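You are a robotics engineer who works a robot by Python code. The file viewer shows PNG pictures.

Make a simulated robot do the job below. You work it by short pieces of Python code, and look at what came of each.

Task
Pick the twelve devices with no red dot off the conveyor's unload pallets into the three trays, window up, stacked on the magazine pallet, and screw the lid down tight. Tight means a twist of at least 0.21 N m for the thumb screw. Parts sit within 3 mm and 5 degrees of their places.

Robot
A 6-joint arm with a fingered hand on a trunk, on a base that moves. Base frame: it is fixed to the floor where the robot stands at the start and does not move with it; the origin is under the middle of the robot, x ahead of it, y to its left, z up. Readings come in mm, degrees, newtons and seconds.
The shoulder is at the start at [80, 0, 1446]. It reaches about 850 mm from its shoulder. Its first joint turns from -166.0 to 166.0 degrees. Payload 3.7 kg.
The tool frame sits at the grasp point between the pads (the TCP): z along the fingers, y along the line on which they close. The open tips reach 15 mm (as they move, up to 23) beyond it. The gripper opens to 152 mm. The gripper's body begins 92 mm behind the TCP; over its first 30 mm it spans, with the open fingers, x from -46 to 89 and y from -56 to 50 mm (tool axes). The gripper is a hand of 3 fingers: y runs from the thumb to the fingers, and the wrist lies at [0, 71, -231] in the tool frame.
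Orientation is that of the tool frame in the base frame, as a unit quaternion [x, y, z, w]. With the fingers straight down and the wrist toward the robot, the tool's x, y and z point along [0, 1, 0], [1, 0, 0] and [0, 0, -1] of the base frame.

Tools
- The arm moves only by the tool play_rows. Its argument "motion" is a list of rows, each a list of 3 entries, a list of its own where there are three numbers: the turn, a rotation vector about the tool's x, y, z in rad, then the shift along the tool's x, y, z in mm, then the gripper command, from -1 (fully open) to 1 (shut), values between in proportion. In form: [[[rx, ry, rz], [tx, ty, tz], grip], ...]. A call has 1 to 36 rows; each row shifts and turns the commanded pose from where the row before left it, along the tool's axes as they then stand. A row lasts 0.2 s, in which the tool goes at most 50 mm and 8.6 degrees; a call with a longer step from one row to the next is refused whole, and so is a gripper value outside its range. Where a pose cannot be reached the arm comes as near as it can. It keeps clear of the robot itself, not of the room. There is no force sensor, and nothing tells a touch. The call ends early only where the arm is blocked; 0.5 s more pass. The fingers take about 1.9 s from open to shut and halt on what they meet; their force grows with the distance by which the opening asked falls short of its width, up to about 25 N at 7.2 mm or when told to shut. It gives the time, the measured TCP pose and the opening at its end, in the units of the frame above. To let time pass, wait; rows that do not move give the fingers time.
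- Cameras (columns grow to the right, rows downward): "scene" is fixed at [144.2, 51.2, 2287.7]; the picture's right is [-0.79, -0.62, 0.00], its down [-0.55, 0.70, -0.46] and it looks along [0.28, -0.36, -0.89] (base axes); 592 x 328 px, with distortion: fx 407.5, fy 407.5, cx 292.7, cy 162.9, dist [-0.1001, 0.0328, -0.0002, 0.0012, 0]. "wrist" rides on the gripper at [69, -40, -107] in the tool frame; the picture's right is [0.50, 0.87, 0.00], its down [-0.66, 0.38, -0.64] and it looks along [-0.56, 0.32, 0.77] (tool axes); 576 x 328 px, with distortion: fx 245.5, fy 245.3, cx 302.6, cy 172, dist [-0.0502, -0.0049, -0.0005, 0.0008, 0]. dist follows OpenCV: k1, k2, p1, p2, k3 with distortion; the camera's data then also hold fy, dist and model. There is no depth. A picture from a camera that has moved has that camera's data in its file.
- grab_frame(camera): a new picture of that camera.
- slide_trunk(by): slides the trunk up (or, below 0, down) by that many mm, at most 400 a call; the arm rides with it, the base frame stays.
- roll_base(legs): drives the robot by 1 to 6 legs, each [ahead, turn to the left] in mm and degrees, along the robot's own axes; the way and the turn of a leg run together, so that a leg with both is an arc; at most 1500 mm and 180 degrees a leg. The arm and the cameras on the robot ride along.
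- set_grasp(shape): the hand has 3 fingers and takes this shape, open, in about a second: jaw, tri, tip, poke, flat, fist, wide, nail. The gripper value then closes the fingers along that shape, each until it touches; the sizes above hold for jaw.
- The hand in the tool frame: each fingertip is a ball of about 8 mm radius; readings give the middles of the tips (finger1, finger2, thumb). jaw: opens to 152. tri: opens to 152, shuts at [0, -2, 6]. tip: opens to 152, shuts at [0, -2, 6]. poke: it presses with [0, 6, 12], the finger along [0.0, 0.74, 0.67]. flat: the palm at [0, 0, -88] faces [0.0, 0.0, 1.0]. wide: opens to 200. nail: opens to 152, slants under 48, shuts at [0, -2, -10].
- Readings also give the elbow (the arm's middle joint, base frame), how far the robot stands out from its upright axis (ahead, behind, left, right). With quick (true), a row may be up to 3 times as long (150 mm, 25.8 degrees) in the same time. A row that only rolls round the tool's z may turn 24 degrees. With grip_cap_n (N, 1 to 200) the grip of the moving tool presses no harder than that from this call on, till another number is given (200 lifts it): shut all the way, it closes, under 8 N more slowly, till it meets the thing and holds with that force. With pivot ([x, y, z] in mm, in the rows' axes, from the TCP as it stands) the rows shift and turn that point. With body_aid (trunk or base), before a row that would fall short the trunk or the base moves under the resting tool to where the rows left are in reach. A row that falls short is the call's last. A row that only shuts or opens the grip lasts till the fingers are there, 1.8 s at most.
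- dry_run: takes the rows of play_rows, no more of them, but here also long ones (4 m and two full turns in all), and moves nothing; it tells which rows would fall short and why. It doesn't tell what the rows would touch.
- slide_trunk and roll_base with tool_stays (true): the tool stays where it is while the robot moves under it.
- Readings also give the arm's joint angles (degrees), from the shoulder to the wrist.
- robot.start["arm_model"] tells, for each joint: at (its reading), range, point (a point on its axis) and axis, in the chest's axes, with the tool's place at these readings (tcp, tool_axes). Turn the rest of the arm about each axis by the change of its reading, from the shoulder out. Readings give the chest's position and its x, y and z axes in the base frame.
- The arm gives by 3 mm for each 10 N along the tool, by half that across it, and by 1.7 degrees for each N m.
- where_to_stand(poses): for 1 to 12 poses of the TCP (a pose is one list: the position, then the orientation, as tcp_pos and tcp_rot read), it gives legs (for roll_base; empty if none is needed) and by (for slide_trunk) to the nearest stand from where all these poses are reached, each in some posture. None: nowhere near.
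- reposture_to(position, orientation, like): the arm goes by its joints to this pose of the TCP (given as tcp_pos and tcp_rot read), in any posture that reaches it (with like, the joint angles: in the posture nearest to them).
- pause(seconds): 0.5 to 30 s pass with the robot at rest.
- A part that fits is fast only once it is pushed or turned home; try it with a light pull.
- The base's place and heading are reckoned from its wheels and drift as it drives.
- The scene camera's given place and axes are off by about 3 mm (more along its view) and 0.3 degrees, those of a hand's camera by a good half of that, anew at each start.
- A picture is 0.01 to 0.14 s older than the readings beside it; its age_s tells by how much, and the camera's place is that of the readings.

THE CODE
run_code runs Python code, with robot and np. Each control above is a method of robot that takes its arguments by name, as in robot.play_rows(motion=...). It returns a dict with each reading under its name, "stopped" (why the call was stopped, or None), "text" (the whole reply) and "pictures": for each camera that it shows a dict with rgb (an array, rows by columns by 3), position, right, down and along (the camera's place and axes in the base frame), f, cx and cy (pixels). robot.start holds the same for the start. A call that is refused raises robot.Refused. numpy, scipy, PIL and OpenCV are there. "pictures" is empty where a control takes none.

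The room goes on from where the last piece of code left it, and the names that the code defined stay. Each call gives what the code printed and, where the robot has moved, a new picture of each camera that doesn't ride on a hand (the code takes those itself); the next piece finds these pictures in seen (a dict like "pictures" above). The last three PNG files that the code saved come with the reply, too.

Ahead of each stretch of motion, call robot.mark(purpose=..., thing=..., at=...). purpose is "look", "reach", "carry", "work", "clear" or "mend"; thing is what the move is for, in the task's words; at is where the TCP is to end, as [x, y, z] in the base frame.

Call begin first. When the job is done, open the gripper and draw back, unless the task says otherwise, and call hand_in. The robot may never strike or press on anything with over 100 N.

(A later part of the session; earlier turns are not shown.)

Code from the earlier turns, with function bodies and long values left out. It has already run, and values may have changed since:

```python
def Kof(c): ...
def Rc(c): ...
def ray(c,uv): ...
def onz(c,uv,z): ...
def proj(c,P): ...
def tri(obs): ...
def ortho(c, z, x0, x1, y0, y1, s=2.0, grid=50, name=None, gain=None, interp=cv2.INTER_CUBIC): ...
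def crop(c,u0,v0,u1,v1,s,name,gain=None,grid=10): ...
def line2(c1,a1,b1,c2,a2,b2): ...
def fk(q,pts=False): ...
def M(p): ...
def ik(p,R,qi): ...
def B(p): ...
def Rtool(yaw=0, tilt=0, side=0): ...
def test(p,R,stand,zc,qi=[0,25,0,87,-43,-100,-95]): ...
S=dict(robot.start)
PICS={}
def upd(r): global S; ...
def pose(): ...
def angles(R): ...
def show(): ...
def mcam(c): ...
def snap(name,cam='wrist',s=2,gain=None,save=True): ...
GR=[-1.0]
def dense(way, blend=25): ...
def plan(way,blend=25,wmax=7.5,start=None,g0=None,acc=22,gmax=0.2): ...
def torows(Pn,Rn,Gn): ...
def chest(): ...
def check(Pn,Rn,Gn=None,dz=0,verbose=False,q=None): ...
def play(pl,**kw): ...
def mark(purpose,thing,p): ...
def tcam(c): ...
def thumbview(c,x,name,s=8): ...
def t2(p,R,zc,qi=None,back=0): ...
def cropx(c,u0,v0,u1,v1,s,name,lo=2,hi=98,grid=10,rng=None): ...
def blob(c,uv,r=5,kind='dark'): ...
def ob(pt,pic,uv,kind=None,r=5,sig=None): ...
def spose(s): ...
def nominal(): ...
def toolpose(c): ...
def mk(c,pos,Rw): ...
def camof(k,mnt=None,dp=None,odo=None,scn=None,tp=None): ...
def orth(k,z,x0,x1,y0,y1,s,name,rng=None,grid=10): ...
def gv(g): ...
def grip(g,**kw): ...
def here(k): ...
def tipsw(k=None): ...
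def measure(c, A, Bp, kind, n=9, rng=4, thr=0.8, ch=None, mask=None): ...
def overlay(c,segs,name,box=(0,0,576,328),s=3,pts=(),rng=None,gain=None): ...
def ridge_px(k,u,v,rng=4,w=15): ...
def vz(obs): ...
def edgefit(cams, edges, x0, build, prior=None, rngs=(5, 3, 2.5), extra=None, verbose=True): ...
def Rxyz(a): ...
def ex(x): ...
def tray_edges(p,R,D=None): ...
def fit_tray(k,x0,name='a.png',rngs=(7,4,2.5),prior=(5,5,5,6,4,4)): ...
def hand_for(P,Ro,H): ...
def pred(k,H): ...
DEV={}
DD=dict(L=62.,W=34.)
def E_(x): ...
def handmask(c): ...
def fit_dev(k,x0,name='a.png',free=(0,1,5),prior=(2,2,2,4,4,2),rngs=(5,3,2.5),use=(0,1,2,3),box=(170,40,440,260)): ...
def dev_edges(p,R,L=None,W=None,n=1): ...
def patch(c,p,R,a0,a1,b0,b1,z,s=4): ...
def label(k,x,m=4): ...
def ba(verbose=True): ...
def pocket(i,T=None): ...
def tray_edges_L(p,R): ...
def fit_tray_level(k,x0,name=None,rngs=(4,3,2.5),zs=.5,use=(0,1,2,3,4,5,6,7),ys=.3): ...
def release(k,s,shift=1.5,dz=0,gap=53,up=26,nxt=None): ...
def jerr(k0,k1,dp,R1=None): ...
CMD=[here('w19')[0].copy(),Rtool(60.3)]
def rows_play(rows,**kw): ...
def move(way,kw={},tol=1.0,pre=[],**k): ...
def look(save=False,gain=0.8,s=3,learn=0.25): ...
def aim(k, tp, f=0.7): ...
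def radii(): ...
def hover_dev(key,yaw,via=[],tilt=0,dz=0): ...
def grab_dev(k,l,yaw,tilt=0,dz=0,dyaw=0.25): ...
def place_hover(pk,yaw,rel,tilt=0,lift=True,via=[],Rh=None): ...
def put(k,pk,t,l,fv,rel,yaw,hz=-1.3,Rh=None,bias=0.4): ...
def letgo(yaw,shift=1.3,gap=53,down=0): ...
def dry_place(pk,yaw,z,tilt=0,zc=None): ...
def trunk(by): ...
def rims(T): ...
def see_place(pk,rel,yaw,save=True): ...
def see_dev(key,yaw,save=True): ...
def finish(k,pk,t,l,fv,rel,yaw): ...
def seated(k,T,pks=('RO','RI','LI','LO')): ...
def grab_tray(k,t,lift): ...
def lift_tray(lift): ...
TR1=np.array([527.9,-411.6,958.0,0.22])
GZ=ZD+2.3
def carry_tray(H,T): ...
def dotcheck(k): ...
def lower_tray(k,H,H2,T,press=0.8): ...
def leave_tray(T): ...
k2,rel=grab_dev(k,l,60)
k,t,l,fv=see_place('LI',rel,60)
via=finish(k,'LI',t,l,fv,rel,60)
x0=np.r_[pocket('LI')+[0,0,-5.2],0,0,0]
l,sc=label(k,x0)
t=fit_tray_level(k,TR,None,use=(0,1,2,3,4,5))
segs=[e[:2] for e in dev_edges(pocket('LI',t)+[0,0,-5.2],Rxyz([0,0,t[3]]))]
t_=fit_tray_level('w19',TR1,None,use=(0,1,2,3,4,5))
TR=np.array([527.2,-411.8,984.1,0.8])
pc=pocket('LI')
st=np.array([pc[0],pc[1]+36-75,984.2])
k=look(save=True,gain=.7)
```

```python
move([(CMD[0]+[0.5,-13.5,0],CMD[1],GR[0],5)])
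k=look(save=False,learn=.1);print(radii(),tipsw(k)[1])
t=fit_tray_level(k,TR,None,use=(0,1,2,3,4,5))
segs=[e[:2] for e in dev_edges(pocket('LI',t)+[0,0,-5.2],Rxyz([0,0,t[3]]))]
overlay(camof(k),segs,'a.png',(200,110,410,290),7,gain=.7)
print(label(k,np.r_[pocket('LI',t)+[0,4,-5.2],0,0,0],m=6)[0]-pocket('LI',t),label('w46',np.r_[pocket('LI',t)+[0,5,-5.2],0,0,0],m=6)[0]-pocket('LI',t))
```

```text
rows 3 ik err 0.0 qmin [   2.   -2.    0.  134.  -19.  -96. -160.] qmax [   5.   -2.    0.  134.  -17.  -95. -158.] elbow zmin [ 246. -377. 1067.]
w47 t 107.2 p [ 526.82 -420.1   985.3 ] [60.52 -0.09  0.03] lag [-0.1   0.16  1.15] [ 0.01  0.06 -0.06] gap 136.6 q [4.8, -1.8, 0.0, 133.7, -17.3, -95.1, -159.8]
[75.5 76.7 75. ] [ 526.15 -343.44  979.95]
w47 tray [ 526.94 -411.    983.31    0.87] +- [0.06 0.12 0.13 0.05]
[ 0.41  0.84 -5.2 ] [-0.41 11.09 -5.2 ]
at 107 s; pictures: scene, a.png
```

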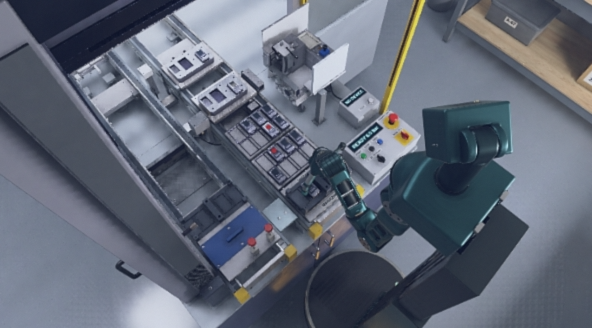

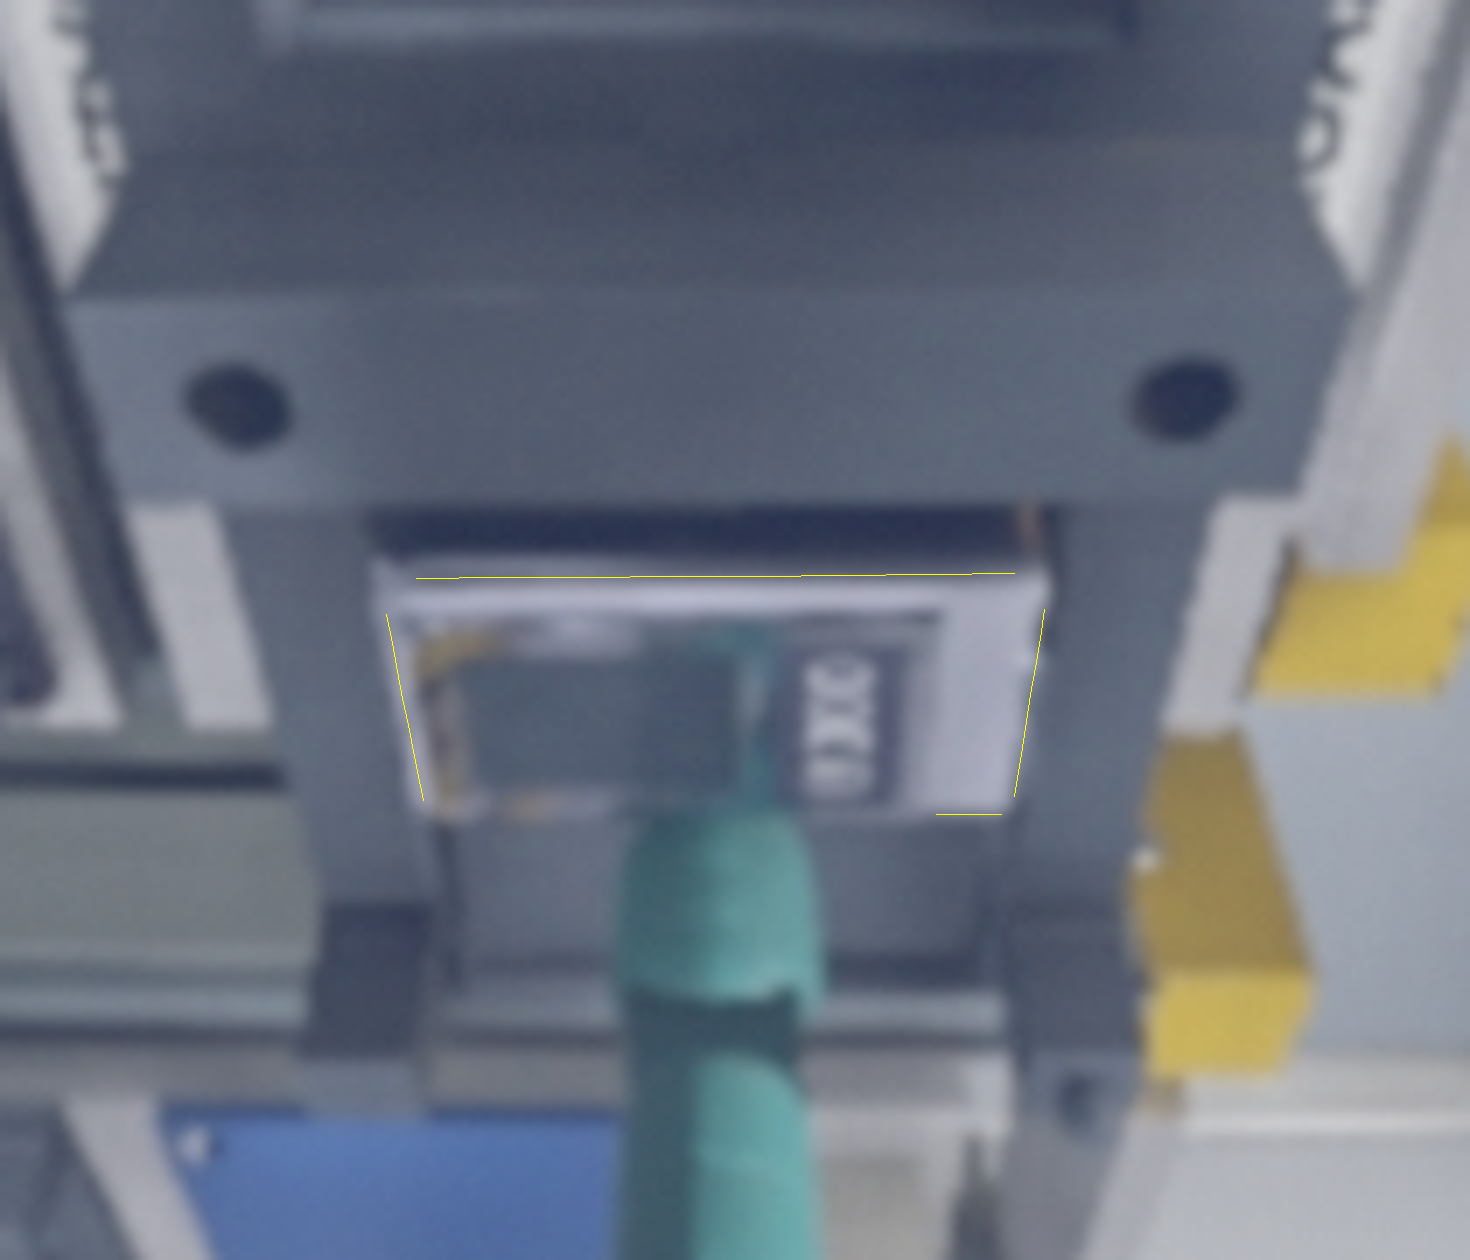

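```python
import inspect
show()
print(CMD, GR)
print(TR, DEV)
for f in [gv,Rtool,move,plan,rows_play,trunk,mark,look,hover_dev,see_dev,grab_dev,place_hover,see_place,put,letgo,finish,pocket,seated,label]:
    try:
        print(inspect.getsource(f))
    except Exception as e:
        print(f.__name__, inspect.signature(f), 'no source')
```

```text
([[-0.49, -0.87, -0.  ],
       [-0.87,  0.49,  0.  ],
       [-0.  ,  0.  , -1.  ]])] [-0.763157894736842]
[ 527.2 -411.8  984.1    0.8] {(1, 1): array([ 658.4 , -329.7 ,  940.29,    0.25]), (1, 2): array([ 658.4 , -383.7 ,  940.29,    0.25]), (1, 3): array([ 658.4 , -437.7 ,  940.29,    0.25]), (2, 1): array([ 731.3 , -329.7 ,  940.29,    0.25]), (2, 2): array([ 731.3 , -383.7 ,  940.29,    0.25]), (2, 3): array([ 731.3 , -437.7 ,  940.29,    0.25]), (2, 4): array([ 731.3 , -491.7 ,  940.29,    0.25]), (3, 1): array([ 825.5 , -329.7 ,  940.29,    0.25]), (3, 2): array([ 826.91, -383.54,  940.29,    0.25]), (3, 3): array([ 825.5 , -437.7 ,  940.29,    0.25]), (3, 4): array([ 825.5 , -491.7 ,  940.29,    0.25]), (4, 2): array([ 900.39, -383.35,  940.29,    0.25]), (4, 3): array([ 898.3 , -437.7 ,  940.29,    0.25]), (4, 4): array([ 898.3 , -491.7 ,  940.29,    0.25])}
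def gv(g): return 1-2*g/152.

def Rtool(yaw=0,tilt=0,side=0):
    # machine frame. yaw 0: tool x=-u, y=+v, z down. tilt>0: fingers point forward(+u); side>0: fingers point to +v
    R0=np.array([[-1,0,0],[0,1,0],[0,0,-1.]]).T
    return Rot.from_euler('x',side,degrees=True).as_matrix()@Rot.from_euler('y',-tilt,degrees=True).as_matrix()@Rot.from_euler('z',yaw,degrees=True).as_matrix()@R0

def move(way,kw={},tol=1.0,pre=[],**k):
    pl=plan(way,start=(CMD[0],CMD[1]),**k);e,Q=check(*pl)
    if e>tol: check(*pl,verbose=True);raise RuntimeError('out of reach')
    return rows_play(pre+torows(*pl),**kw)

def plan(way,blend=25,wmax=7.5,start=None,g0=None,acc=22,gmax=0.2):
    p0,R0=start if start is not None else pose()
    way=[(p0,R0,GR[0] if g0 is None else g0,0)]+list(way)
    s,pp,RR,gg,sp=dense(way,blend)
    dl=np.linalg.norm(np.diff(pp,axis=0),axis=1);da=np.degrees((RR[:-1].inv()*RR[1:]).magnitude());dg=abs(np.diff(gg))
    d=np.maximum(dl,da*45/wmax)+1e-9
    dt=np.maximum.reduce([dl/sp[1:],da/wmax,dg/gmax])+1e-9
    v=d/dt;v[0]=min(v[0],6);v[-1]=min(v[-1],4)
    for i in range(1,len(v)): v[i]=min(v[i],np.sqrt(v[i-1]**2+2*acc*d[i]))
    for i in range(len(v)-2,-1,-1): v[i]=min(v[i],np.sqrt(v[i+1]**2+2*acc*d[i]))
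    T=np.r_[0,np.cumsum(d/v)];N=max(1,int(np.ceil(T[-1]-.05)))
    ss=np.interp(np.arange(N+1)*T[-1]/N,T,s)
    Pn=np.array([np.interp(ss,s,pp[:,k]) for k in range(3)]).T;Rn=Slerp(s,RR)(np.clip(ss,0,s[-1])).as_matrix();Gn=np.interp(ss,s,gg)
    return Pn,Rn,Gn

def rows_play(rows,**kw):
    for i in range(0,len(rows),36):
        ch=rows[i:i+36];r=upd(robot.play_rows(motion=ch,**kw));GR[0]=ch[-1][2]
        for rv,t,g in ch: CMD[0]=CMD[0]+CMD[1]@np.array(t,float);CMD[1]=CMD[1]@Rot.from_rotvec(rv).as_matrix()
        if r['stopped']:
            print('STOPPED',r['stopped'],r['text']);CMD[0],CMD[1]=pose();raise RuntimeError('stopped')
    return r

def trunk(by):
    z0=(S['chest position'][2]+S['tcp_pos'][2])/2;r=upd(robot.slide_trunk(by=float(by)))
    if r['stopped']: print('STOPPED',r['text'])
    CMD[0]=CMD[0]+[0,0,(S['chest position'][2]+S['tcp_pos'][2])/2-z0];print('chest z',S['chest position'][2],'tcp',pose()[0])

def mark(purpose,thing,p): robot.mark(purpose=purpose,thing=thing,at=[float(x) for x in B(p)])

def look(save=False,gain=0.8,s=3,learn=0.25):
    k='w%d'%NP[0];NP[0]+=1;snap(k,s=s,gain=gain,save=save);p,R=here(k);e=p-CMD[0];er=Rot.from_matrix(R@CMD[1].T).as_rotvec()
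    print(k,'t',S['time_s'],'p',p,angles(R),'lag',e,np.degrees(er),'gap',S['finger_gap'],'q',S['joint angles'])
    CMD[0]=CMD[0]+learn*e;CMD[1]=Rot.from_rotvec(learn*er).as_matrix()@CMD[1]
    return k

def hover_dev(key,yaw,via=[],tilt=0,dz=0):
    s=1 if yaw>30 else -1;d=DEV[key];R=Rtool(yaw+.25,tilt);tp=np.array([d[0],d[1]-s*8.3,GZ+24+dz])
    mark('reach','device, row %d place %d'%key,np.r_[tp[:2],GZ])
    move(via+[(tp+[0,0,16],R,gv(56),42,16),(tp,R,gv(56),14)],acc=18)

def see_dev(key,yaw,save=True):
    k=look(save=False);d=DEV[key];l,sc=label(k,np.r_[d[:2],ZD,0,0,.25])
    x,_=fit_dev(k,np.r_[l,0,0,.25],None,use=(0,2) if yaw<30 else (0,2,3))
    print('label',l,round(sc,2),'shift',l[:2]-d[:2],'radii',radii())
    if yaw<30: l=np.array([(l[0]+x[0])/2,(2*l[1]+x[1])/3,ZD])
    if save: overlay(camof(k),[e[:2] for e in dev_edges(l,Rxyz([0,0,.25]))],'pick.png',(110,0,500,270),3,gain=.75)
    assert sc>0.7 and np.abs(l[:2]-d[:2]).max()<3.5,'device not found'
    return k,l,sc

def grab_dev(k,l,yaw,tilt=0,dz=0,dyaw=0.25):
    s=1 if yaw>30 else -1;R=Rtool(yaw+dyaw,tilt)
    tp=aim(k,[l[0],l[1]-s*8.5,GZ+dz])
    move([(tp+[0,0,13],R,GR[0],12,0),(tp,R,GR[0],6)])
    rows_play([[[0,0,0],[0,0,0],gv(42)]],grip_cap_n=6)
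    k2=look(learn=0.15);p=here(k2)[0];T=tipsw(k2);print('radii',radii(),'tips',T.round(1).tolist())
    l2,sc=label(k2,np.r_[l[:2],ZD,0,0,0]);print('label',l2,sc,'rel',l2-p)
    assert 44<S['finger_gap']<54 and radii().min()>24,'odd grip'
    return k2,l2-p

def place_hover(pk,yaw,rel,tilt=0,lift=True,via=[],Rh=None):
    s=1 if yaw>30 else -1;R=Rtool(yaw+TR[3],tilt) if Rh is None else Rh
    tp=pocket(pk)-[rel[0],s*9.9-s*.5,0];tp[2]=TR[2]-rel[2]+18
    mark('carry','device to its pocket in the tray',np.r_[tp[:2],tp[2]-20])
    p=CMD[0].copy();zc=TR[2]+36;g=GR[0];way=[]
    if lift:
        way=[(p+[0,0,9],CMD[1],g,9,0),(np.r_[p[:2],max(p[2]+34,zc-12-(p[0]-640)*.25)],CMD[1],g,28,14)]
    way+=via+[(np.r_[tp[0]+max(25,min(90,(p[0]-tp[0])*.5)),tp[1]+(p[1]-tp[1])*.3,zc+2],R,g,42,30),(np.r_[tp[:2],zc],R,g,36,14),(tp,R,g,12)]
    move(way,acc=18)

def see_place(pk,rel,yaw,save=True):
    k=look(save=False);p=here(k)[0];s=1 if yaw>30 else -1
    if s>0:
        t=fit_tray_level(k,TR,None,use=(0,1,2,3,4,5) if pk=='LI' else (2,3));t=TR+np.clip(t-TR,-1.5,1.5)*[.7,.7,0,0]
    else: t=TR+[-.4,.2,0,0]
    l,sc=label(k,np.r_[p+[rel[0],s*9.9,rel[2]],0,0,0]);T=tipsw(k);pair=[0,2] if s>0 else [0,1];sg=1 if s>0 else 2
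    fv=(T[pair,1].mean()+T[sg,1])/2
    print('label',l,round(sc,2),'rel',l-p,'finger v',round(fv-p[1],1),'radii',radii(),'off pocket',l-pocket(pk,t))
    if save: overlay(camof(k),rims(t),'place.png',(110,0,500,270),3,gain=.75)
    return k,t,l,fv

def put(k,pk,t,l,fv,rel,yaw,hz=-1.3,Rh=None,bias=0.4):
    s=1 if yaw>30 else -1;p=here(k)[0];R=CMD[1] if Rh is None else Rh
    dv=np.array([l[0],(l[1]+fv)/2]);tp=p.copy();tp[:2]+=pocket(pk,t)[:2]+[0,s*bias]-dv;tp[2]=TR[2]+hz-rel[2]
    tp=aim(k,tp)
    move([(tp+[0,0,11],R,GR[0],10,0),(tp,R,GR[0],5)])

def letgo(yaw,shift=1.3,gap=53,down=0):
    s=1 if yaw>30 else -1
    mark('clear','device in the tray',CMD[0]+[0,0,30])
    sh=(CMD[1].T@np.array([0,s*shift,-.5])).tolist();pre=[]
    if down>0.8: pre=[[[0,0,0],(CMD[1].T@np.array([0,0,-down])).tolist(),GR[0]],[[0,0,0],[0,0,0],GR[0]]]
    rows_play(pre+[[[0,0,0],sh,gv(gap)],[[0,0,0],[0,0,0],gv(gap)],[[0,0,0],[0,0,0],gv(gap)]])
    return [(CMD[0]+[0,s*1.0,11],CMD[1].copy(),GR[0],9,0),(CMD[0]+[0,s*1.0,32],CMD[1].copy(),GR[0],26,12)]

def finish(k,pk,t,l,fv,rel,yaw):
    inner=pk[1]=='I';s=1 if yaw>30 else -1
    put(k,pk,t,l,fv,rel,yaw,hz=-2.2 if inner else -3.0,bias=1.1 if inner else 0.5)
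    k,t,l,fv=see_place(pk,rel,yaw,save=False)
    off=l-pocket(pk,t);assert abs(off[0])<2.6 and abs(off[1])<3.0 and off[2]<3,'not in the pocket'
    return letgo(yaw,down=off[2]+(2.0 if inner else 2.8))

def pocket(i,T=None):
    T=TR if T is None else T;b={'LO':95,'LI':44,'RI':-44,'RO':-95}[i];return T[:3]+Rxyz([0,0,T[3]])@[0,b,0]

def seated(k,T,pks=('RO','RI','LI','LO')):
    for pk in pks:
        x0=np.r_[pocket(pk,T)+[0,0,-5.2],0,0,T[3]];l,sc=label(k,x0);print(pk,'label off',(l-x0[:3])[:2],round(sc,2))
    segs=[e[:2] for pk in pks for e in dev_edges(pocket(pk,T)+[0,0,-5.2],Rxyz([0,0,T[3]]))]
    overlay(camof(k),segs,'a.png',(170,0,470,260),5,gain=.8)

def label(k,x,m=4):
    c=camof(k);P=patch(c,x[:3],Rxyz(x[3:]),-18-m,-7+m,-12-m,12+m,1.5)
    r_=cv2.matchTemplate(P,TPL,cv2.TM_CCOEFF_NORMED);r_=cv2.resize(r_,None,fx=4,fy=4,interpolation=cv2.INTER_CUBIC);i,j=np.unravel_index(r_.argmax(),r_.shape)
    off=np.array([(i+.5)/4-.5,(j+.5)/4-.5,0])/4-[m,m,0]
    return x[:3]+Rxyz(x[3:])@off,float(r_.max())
at 107 s; pictures: none, as the robot has not moved
```

```python
print(tri([(camof('s0'),(348,43)),(camof('w2'),(22,227))]))
print(tri([(camof('s0'),(313.5,94)),(camof('w2'),(198,176))]))
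print(tri([(camof('s0'),(297,105)),(camof('w2'),(235,158))]))
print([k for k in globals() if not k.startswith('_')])
```

```text
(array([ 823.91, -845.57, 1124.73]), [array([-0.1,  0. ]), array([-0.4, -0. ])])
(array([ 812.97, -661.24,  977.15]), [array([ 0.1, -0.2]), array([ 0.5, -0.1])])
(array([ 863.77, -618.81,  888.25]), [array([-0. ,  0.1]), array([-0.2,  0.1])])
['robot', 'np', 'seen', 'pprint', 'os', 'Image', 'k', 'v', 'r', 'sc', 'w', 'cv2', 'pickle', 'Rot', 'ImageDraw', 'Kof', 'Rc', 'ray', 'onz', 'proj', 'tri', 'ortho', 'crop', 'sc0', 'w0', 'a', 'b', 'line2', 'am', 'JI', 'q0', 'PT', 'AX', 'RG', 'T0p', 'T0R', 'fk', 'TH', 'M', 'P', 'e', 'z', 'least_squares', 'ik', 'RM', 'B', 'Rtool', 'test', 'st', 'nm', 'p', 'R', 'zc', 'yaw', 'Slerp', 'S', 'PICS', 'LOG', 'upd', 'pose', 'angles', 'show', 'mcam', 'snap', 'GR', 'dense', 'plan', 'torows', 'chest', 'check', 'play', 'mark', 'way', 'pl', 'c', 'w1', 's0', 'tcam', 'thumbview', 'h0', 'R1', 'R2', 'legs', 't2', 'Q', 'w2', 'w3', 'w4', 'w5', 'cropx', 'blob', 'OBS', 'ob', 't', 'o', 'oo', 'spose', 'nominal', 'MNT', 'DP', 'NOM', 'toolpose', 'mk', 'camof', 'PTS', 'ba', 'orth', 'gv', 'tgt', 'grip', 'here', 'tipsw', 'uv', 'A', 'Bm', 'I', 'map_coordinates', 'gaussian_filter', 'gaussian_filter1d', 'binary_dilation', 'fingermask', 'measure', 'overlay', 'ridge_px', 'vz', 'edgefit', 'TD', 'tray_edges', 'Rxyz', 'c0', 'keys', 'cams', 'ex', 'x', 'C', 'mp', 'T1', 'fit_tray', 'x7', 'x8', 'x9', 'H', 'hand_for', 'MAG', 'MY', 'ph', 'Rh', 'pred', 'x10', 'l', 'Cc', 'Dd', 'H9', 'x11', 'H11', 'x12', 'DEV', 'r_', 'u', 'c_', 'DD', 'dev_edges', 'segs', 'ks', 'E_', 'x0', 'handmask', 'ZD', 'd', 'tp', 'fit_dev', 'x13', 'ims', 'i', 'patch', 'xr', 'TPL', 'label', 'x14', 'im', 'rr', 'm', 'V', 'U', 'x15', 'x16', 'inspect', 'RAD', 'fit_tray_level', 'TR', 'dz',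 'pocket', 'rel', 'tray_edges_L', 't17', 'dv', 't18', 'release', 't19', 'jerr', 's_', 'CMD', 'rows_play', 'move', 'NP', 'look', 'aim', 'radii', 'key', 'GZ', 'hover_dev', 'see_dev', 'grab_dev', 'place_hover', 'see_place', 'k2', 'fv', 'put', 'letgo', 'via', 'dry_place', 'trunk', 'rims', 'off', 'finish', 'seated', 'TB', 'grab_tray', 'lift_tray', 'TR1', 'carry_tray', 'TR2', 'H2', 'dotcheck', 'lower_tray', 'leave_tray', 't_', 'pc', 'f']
at 107 s; pictures: none, as the robot has not moved
```

```python
crop(PICS['s0'],200,0,400,180,6,'a.png',gain=.8)
crop(PICS['w2'],0,0,576,328,2,'b.png',gain=.8,grid=20)
print(sorted([k for k in PICS],key=lambda s:(s[0],len(s),s)))
for k in PICS:
    if k[0]=='w' and k[1:].isdigit() and int(k[1:])>1:
        p,R=toolpose(PICS[k]);print(k,p.round(0),angles(R).round(0))
```

```text
['s0', 's1', 's2', 's3', 'w0', 'w1', 'w2', 'w3', 'w4', 'w5', 'w6', 'w7', 'w8', 'w9', 'w10', 'w11', 'w12', 'w13', 'w14', 'w15', 'w16', 'w17', 'w18', 'w19', 'w20', 'w21', 'w22', 'w23', 'w24', 'w25', 'w26', 'w27', 'w28', 'w29', 'w30', 'w31', 'w32', 'w33', 'w34', 'w35', 'w36', 'w37', 'w38', 'w39', 'w40', 'w41', 'w42', 'w43', 'w44', 'w45', 'w46', 'w47']
w2 [ 522. -571. 1089.] [-7. 18. -2.]
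w3 [ 536. -471. 1030.] [55. -0. -0.]
w4 [ 639. -369. 1035.] [60. -0.  0.]
w5 [ 723. -150. 1060.] [60.  0. -0.]
w6 [ 705.  -73. 1035.] [60.  0.  0.]
w7 [707. -72. 998.] [60.  0. -0.]
w8 [706. -73. 997.] [60.  0. -0.]
w9 [ 707.  -73. 1030.] [60.  0.  0.]
w10 [ 526. -422.  975.] [61. -3.  4.]
w11 [ 529. -420.  955.] [61. -3.  5.]
w12 [ 545. -426. 1003.] [60. -0. -0.]
w13 [ 731. -338.  968.] [60. -0.  0.]
w14 [ 732. -339.  942.] [60.  0. -0.]
w15 [ 732. -339.  943.] [60.  0. -0.]
w16 [ 732. -340.  974.] [60.  0. -0.]
w17 [ 527. -376.  979.] [60.  0.  0.]
w18 [ 530. -376.  959.] [60.  0.  0.]
w19 [ 529. -378.  986.] [60. -0.  0.]
w20 [ 827. -335.  966.] [60. -0.  0.]
w21 [ 826. -340.  942.] [61.  0.  0.]
w22 [ 527. -327.  977.] [60.  0.  0.]
w23 [ 529. -326.  958.] [60. -0.  0.]
w24 [ 658. -429.  966.] [0. 0. 0.]
w25 [ 658. -427.  942.] [0. 0. 0.]
w26 [ 529. -446.  976.] [ 0. -0. -0.]
w27 [ 528. -447.  960.] [ 0.  0. -0.]
w28 [ 527. -448.  985.] [ 0. -0. -0.]
w29 [ 657. -376.  966.] [ 0. -0. -0.]
w30 [ 659. -374.  941.] [ 0. -0.  0.]
w31 [ 529. -498.  975.] [ 0. -0. -0.]
w32 [ 528. -497.  957.] [ 0.  0. -0.]
w33 [ 545. -471. 1013.] [58.  0.  0.]
w34 [706. -73. 987.] [60.  0.  0.]
w35 [706. -73. 971.] [60. -0.  0.]
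w36 [706. -75. 973.] [60. -0.  0.]
w37 [ 707.  -76. 1018.] [60.  0.  0.]
w38 [ 527. -423.  995.] [61. -0.  3.]
w39 [ 528. -421.  983.] [60.  0.  2.]
w40 [ 531. -401. 1018.] [60.  0. -0.]
w41 [ 825. -392.  966.] [60. -0.  0.]
w42 [ 827. -393.  943.] [60. -0.  0.]
w43 [ 527. -375. 1004.] [60. -0. -0.]
w44 [ 529. -374.  987.] [60. -0. -0.]
w45 [ 530. -372. 1014.] [60.  0. -0.]
w46 [ 526. -407.  984.] [60. -0.  0.]
w47 [ 527. -420.  985.] [61. -0.  0.]
at 107 s; pictures: a.png, b.png
```

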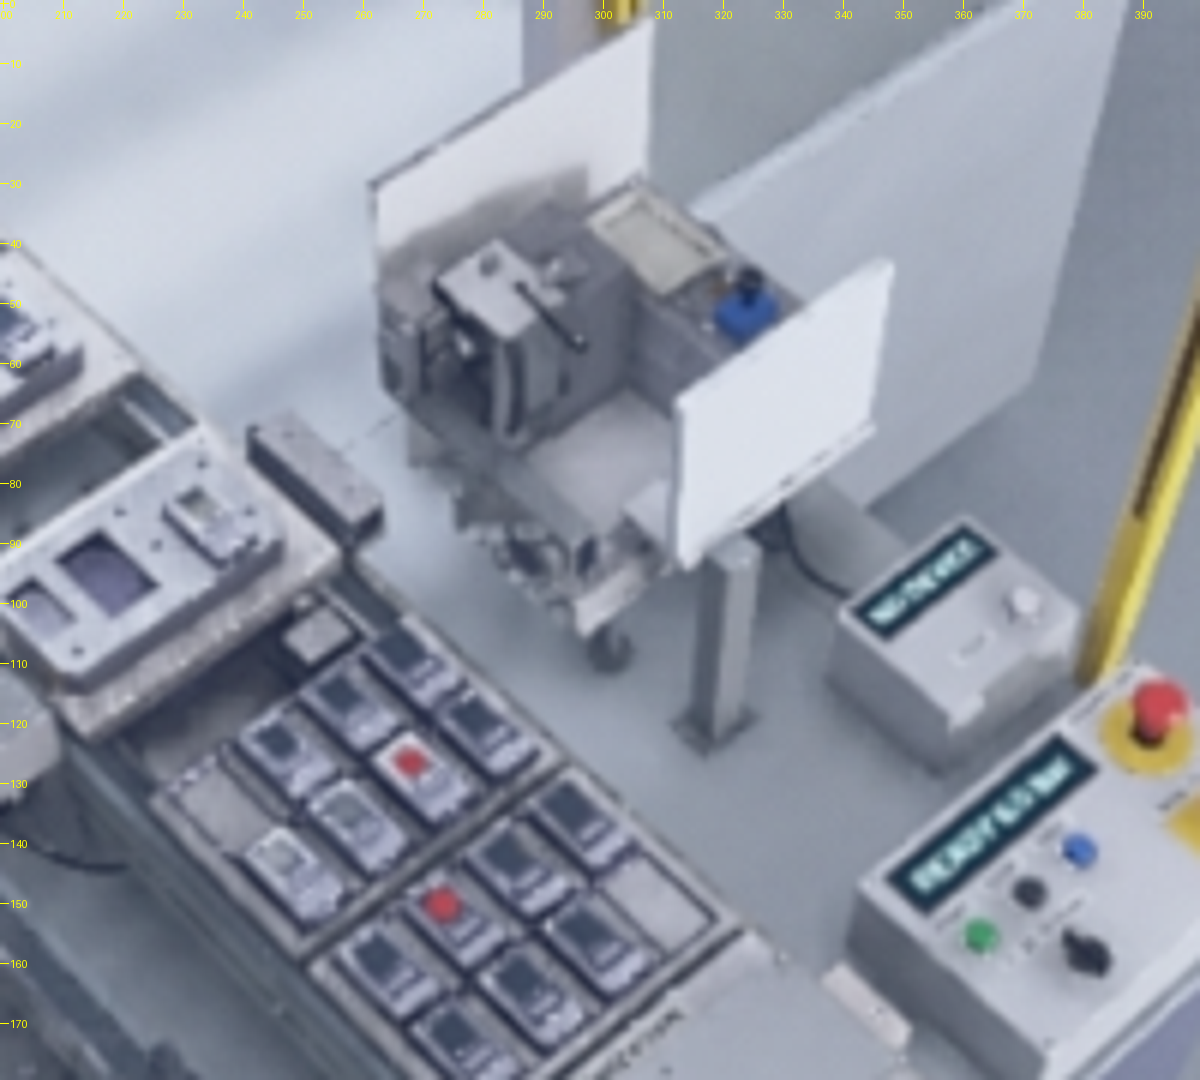

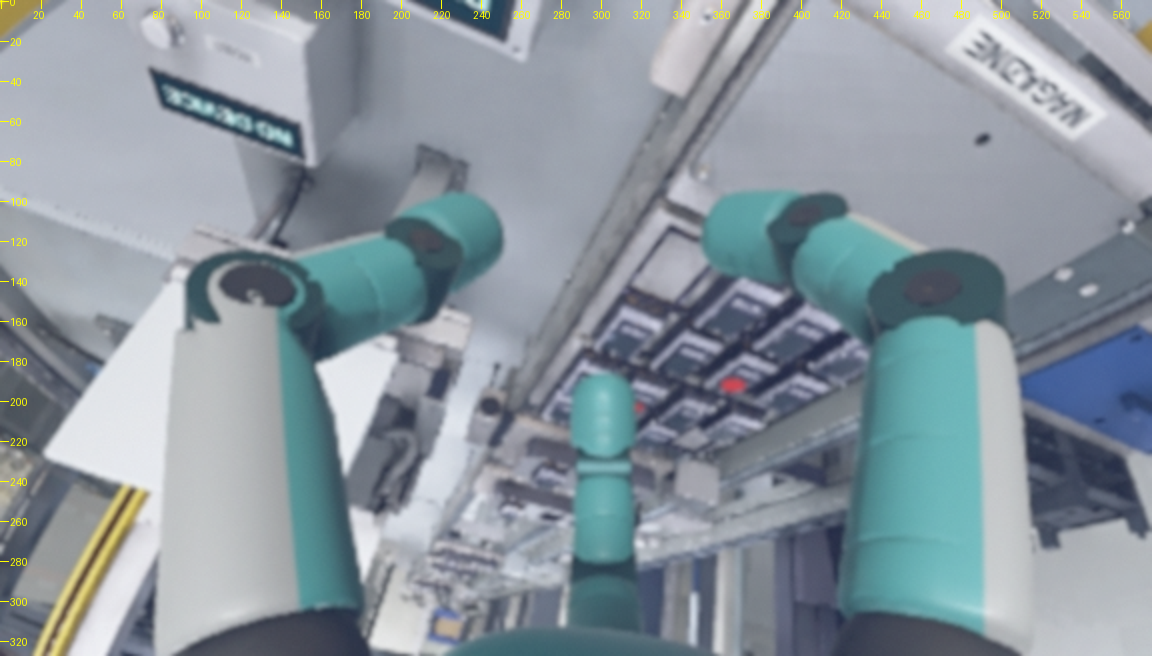

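```python
print(onz(camof('s0'),(261.5,30),1124.7), onz(camof('s0'),(273,47),1060),onz(camof('s0'),(273,47),1100))
```

```text
[1101.14 -644.36 1124.7 ] [1050.55 -657.02 1060.  ] [1020.54 -633.18 1100.  ]
at 107 s; pictures: none, as the robot has not moved
```

```python
qi=list(S['joint angles']);print(qi)
for tilt in (3,4.5):
  for zc in (1200,1230,1260,1290,1320):
    print(tilt,zc,t2((900.4,-391.7,942),Rtool(60,tilt),zc,qi),'|',t2((880,-391.7,1000),Rtool(60,tilt),zc,qi))
for tilt in (3,4.5):
  for zc in (1280,1310,1340,1370,1400):
    print(tilt,zc,t2((527,-326,1020),Rtool(60.8,tilt),zc,qi),'|',t2((527,-326,984),Rtool(60.8,tilt),zc,qi))
```

```text
[4.8, -1.8, 0.0, 133.7, -17.3, -95.1, -159.8]
3 1200 [   1   77   24  -22  -64 -144] e0 elb [ 564 -365 1155] | [   1   73   45  -20  -81 -151] e0 elb [ 560 -365 1133]
3 1230 [   1   77   16  -24  -57 -141] e0 elb [ 564 -365 1188] | [   1   70   46  -20  -78 -150] e0 elb [ 556 -365 1145]
3 1260 [   1   75   13  -25  -53 -139] e2 elb [ 563 -365 1208] | [   1   67   45  -21  -75 -149] e0 elb [ 552 -365 1160]
3 1290 [   1   73   13  -26  -49 -137] e6 elb [ 560 -366 1221] | [   1   65   43  -21  -71 -147] e0 elb [ 548 -365 1178]
3 1320 [   1   70   13  -28  -46 -135] e11 elb [ 556 -366 1234] | [   1   63   40  -22  -67 -146] e0 elb [ 544 -366 1199]
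4.5 1200 [   1   73   33  -22  -67 -146] e0 elb [ 560 -365 1132] | [   1   71   49  -20  -81 -151] e0 elb [ 558 -365 1123]
4.5 1230 [   1   71   30  -23  -63 -144] e0 elb [ 558 -365 1153] | [   1   68   50  -20  -78 -150] e0 elb [ 553 -365 1135]
4.5 1260 [   1   71   23  -24  -57 -141] e0 elb [ 558 -365 1183] | [   1   65   49  -21  -75 -149] e0 elb [ 548 -365 1149]
4.5 1290 [   1   72   13  -27  -49 -136] e2 elb [ 559 -365 1220] | [   1   63   47  -21  -72 -148] e0 elb [ 543 -366 1167]
4.5 1320 [   1   69   13  -28  -45 -134] e7 elb [ 555 -366 1233] | [   1   61   45  -22  -67 -146] e0 elb [ 540 -366 1187]
3 1280 [ -24   15  147  -46 -115 -163] e51 elb [ 334 -321  960] | [ -20   11  147  -38 -115 -159] e30 elb [ 317 -338  952]
3 1310 [ -21   12  147  -40 -115 -159] e34 elb [ 320 -335  983] | [ -18   10  144  -35 -115 -156] e13 elb [ 309 -344  979]
3 1340 [ -19   10  145  -36 -115 -157] e16 elb [ 310 -343 1010] | [ -18    7  141  -33 -113 -153] e0 elb [ 297 -350 1006]
3 1370 [ -18    8  142  -34 -114 -154] e0 elb [ 303 -348 1037] | [ -18    3  138  -32 -106 -148] e0 elb [ 272 -359 1031]
3 1400 [ -18    4  139  -32 -108 -149] e0 elb [ 277 -357 1062] | [ -18   -1  134  -31 -100 -144] e0 elb [ 251 -367 1058]
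4.5 1280 [ -25   16  147  -47 -115 -163] e48 elb [ 335 -319  961] | [ -21   12  147  -39 -115 -159] e27 elb [ 318 -336  953]
4.5 1310 [ -21   12  147  -40 -115 -159] e30 elb [ 321 -334  984] | [ -19    9  145  -36 -115 -156] e9 elb [ 308 -344  979]
4.5 1340 [ -19   10  146  -36 -115 -156] e12 elb [ 309 -343 1010] | [ -18    6  142  -34 -112 -152] e0 elb [ 291 -351 1005]
4.5 1370 [ -18    7  143  -34 -113 -153] e0 elb [ 297 -349 1036] | [ -18    2  139  -32 -105 -148] e0 elb [ 266 -361 1030]
4.5 1400 [ -18    3  139  -32 -106 -148] e0 elb [ 271 -359 1061] | [ -18   -2  135  -31  -98 -143] e0 elb [ 245 -369 1058]
at 107 s; pictures: none, as the robot has not moved
```

```python
def hover_far(key,yaw,via,tilt,zc,dz=0):
    s=1 if yaw>30 else -1;d=DEV[key];R=Rtool(yaw+.25,tilt);tp=np.array([d[0],d[1]-s*8.3,GZ+24+dz])
    by=zc-S['chest position'][2]
    mark('reach','device, row %d place %d'%key,np.r_[tp[:2],GZ])
    move(via+[(tp-[0,0,by],R,gv(56),44)],acc=18)
    trunk(by)
for key in [(3,4),(3,3)]: DEV[key][0]=826.7
for key in [(4,3),(4,4)]: DEV[key][0]=900.2
p=CMD[0].copy();R=CMD[1].copy()
mark('clear','device in the tray',p+[0,3,40])
via=[(p+[0,3,2],R,GR[0],5,2),(p+[0,3,14],R,GR[0],12,0),(p+[3,4,42],R,GR[0],28,14),((640,-405,1065),Rtool(60.2,1),gv(90),44,60)]
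pl=plan(via+[((900.4,-391.7,967+170),Rtool(60.25,4),gv(56),44)],start=(CMD[0],CMD[1]),acc=18);check(*pl)
hover_far((4,2),60,via,4,1240)
k,l,sc=see_dev((4,2),60)
```

```text
rows 14 ik err 0.0 qmin [   1.   -2.    0.   29.  -22. -106. -162.] qmax [   5.   73.    0.  138.  -17.  -64. -145.] elbow zmin [ 247. -378. 1067.]
rows 14 ik err 0.0 qmin [   1.   -2.    0.   29.  -22. -106. -162.] qmax [   5.   73.    0.  138.  -17.  -64. -145.] elbow zmin [ 247. -378. 1067.]
chest z 1240.6 tcp [ 900.91 -392.92  968.2 ]
w48 t 113.0 p [ 900.49 -393.34  967.56] [60.24  3.9   0.13] lag [ 0.1  -1.7  -0.89] [ 0.13  0.1  -0.01] gap 55.5 q [1.0, 73.6, 0.0, 27.4, -22.1, -63.4, -144.5]
edges [(0, 0, 18, 0.1), (0, 1, 7, 1.7), (0, 2, 8, -1.4)]
w48 dev [ 899.3  -384.59  940.7     0.      0.      1.99] +- [0.24 0.07 0.25] rel TCP [ -1.19   8.76 -26.86]
label [ 900.05 -383.5   940.7 ] 0.89 shift [-0.34 -0.16] radii [36.2 36.2 36.7]
at 113 s; pictures: scene, pick.png
```

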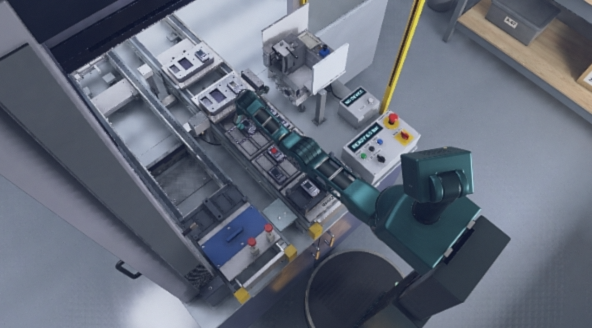

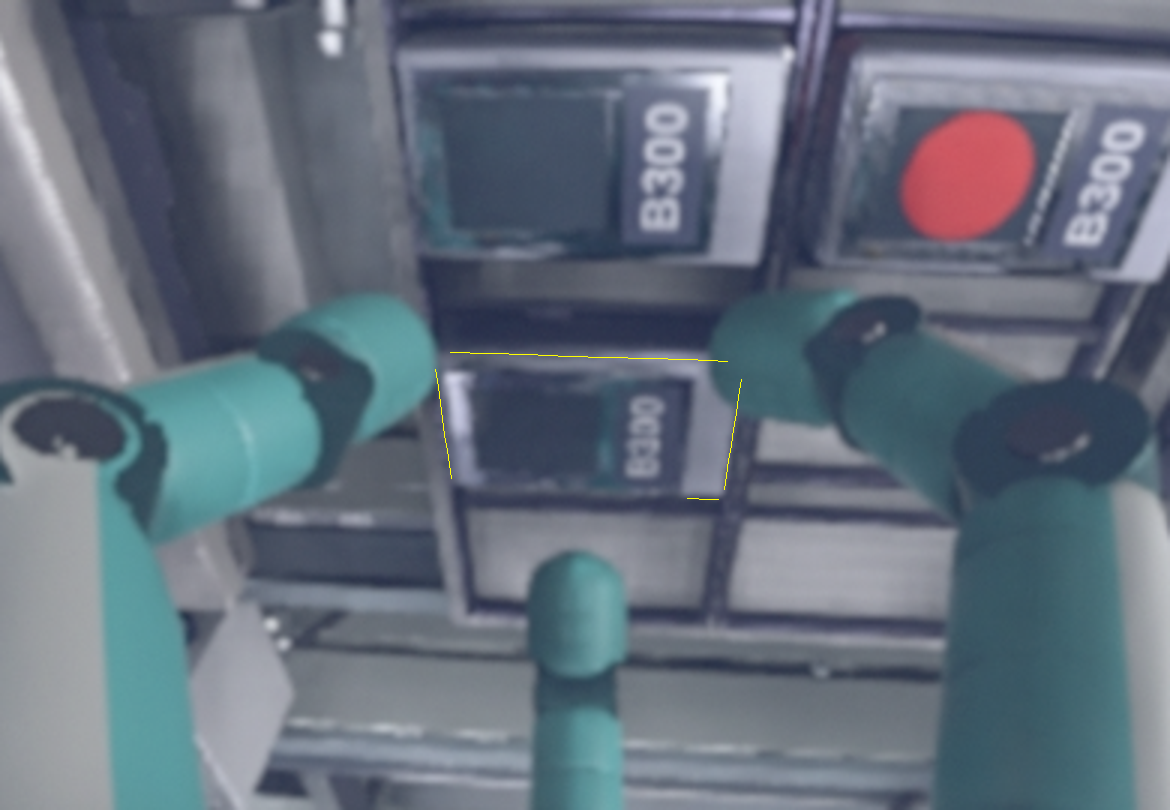

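```python
k2,rel=grab_dev(k,l,60,4,-0.4)
crop(PICS[k2],110,0,500,270,3,'a.png',gain=.75,grid=0)
```

```text
rows 4 ik err 0.0 qmin [   1.   72.    0.   27.  -23.  -64. -145.] qmax [   1.   73.    0.   30.  -22.  -61. -143.] elbow zmin [ 559. -365. 1166.]
w49 t 115.3 p [ 897.96 -393.54  942.18] [60.28  3.67 -0.12] lag [-2.04 -2.43 -0.89] [-0.12  0.33  0.03] gap 49.4 q [0.9, 72.4, 0.0, 24.9, -23.0, -60.1, -143.0]
radii [33.1 33.4 30.6] tips [[869.5, -409.8, 934.8], [898.3, -360.1, 935.9], [925.3, -407.9, 939.4]]
label [ 898.46 -384.35  940.7 ] 0.8768030405044556 rel [ 0.49  9.19 -1.48]
at 115 s; pictures: scene, a.png
```

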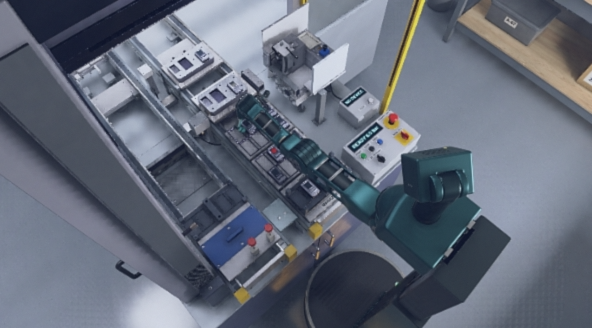

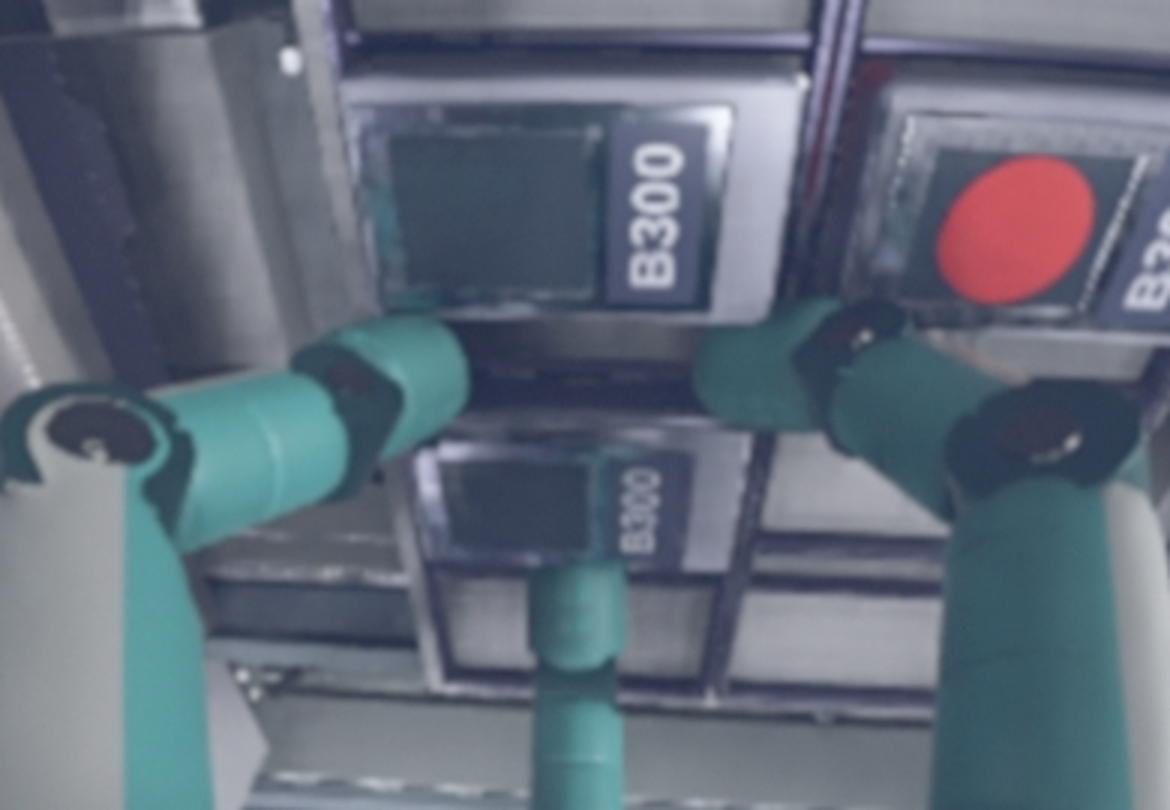

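```python
mark('carry','device to its pocket in the tray',pocket('LO')+[0,-9,0])
p=CMD[0].copy();move([(p+[0,0,9],CMD[1],GR[0],9,0),(p+[0,0,22],CMD[1],GR[0],16)])
k=look(learn=.15);p=here(k)[0];l,sc=label(k,np.r_[p+rel,0,0,0]);print(l-p,sc,radii(),tipsw(k).round(1))
overlay(camof(k),[e[:2] for e in dev_edges(l,Rxyz([0,0,.25]))],'pick.png',(170,60,420,250),5,gain=.75)
```

```text
rows 3 ik err 0.0 qmin [   1.   72.    0.   26.  -23.  -64. -145.] qmax [   1.   72.    0.   30.  -22.  -61. -143.] elbow zmin [ 559. -366. 1166.]
w50 t 116.6 p [ 898.85 -391.31  962.36] [60.28  3.88  0.2 ] lag [-0.84  0.17 -2.57] [0.22 0.07 0.03] gap 47.8 q [0.9, 72.7, 0.0, 28.6, -22.1, -63.8, -144.6]
[ 0.65  7.98 -1.48] 0.797799825668335 [30.2 32.5 27.9] [[ 873.1 -406.6  955.7]
 [ 898.7 -358.8  956.7]
 [ 923.1 -405.6  958.7]]
at 117 s; pictures: scene, pick.png
```

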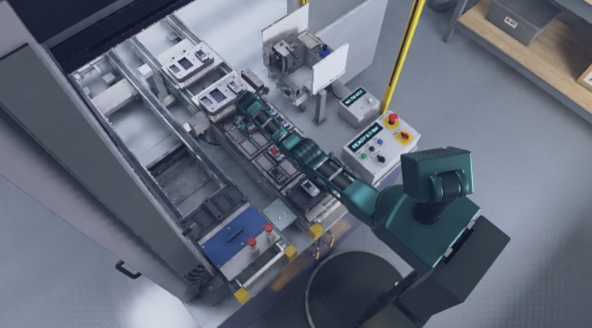

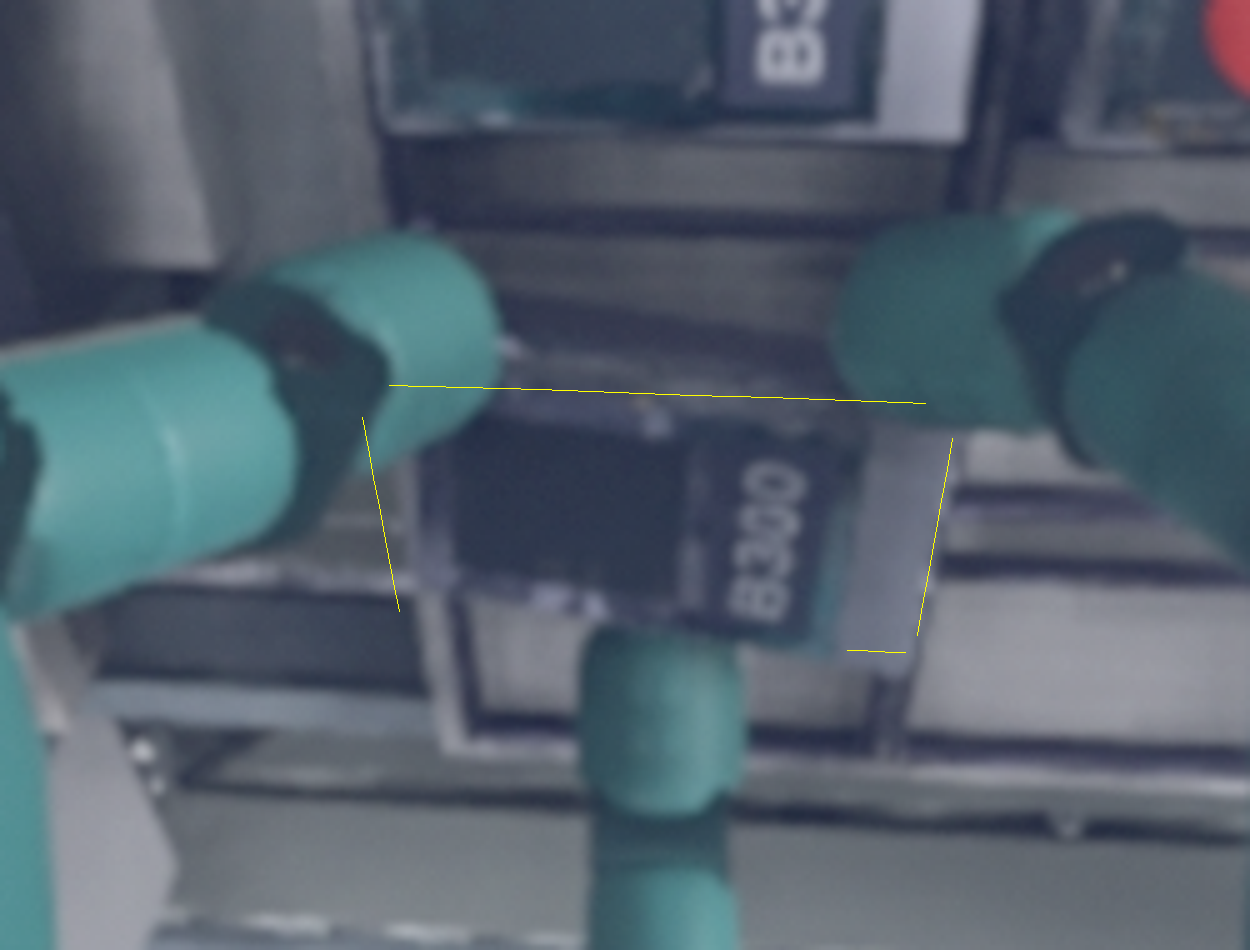

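```python
print(DD)
cropx(PICS['w50'],230,110,380,220,8,'a.png')
cropx(PICS['w49'],230,110,380,220,8,'b.png')
cropx(PICS['w43'],230,110,380,220,8,'c.png')
```

```text
{'L': 62.4, 'W': 34.3}
at 117 s; pictures: a.png, b.png, c.png
```

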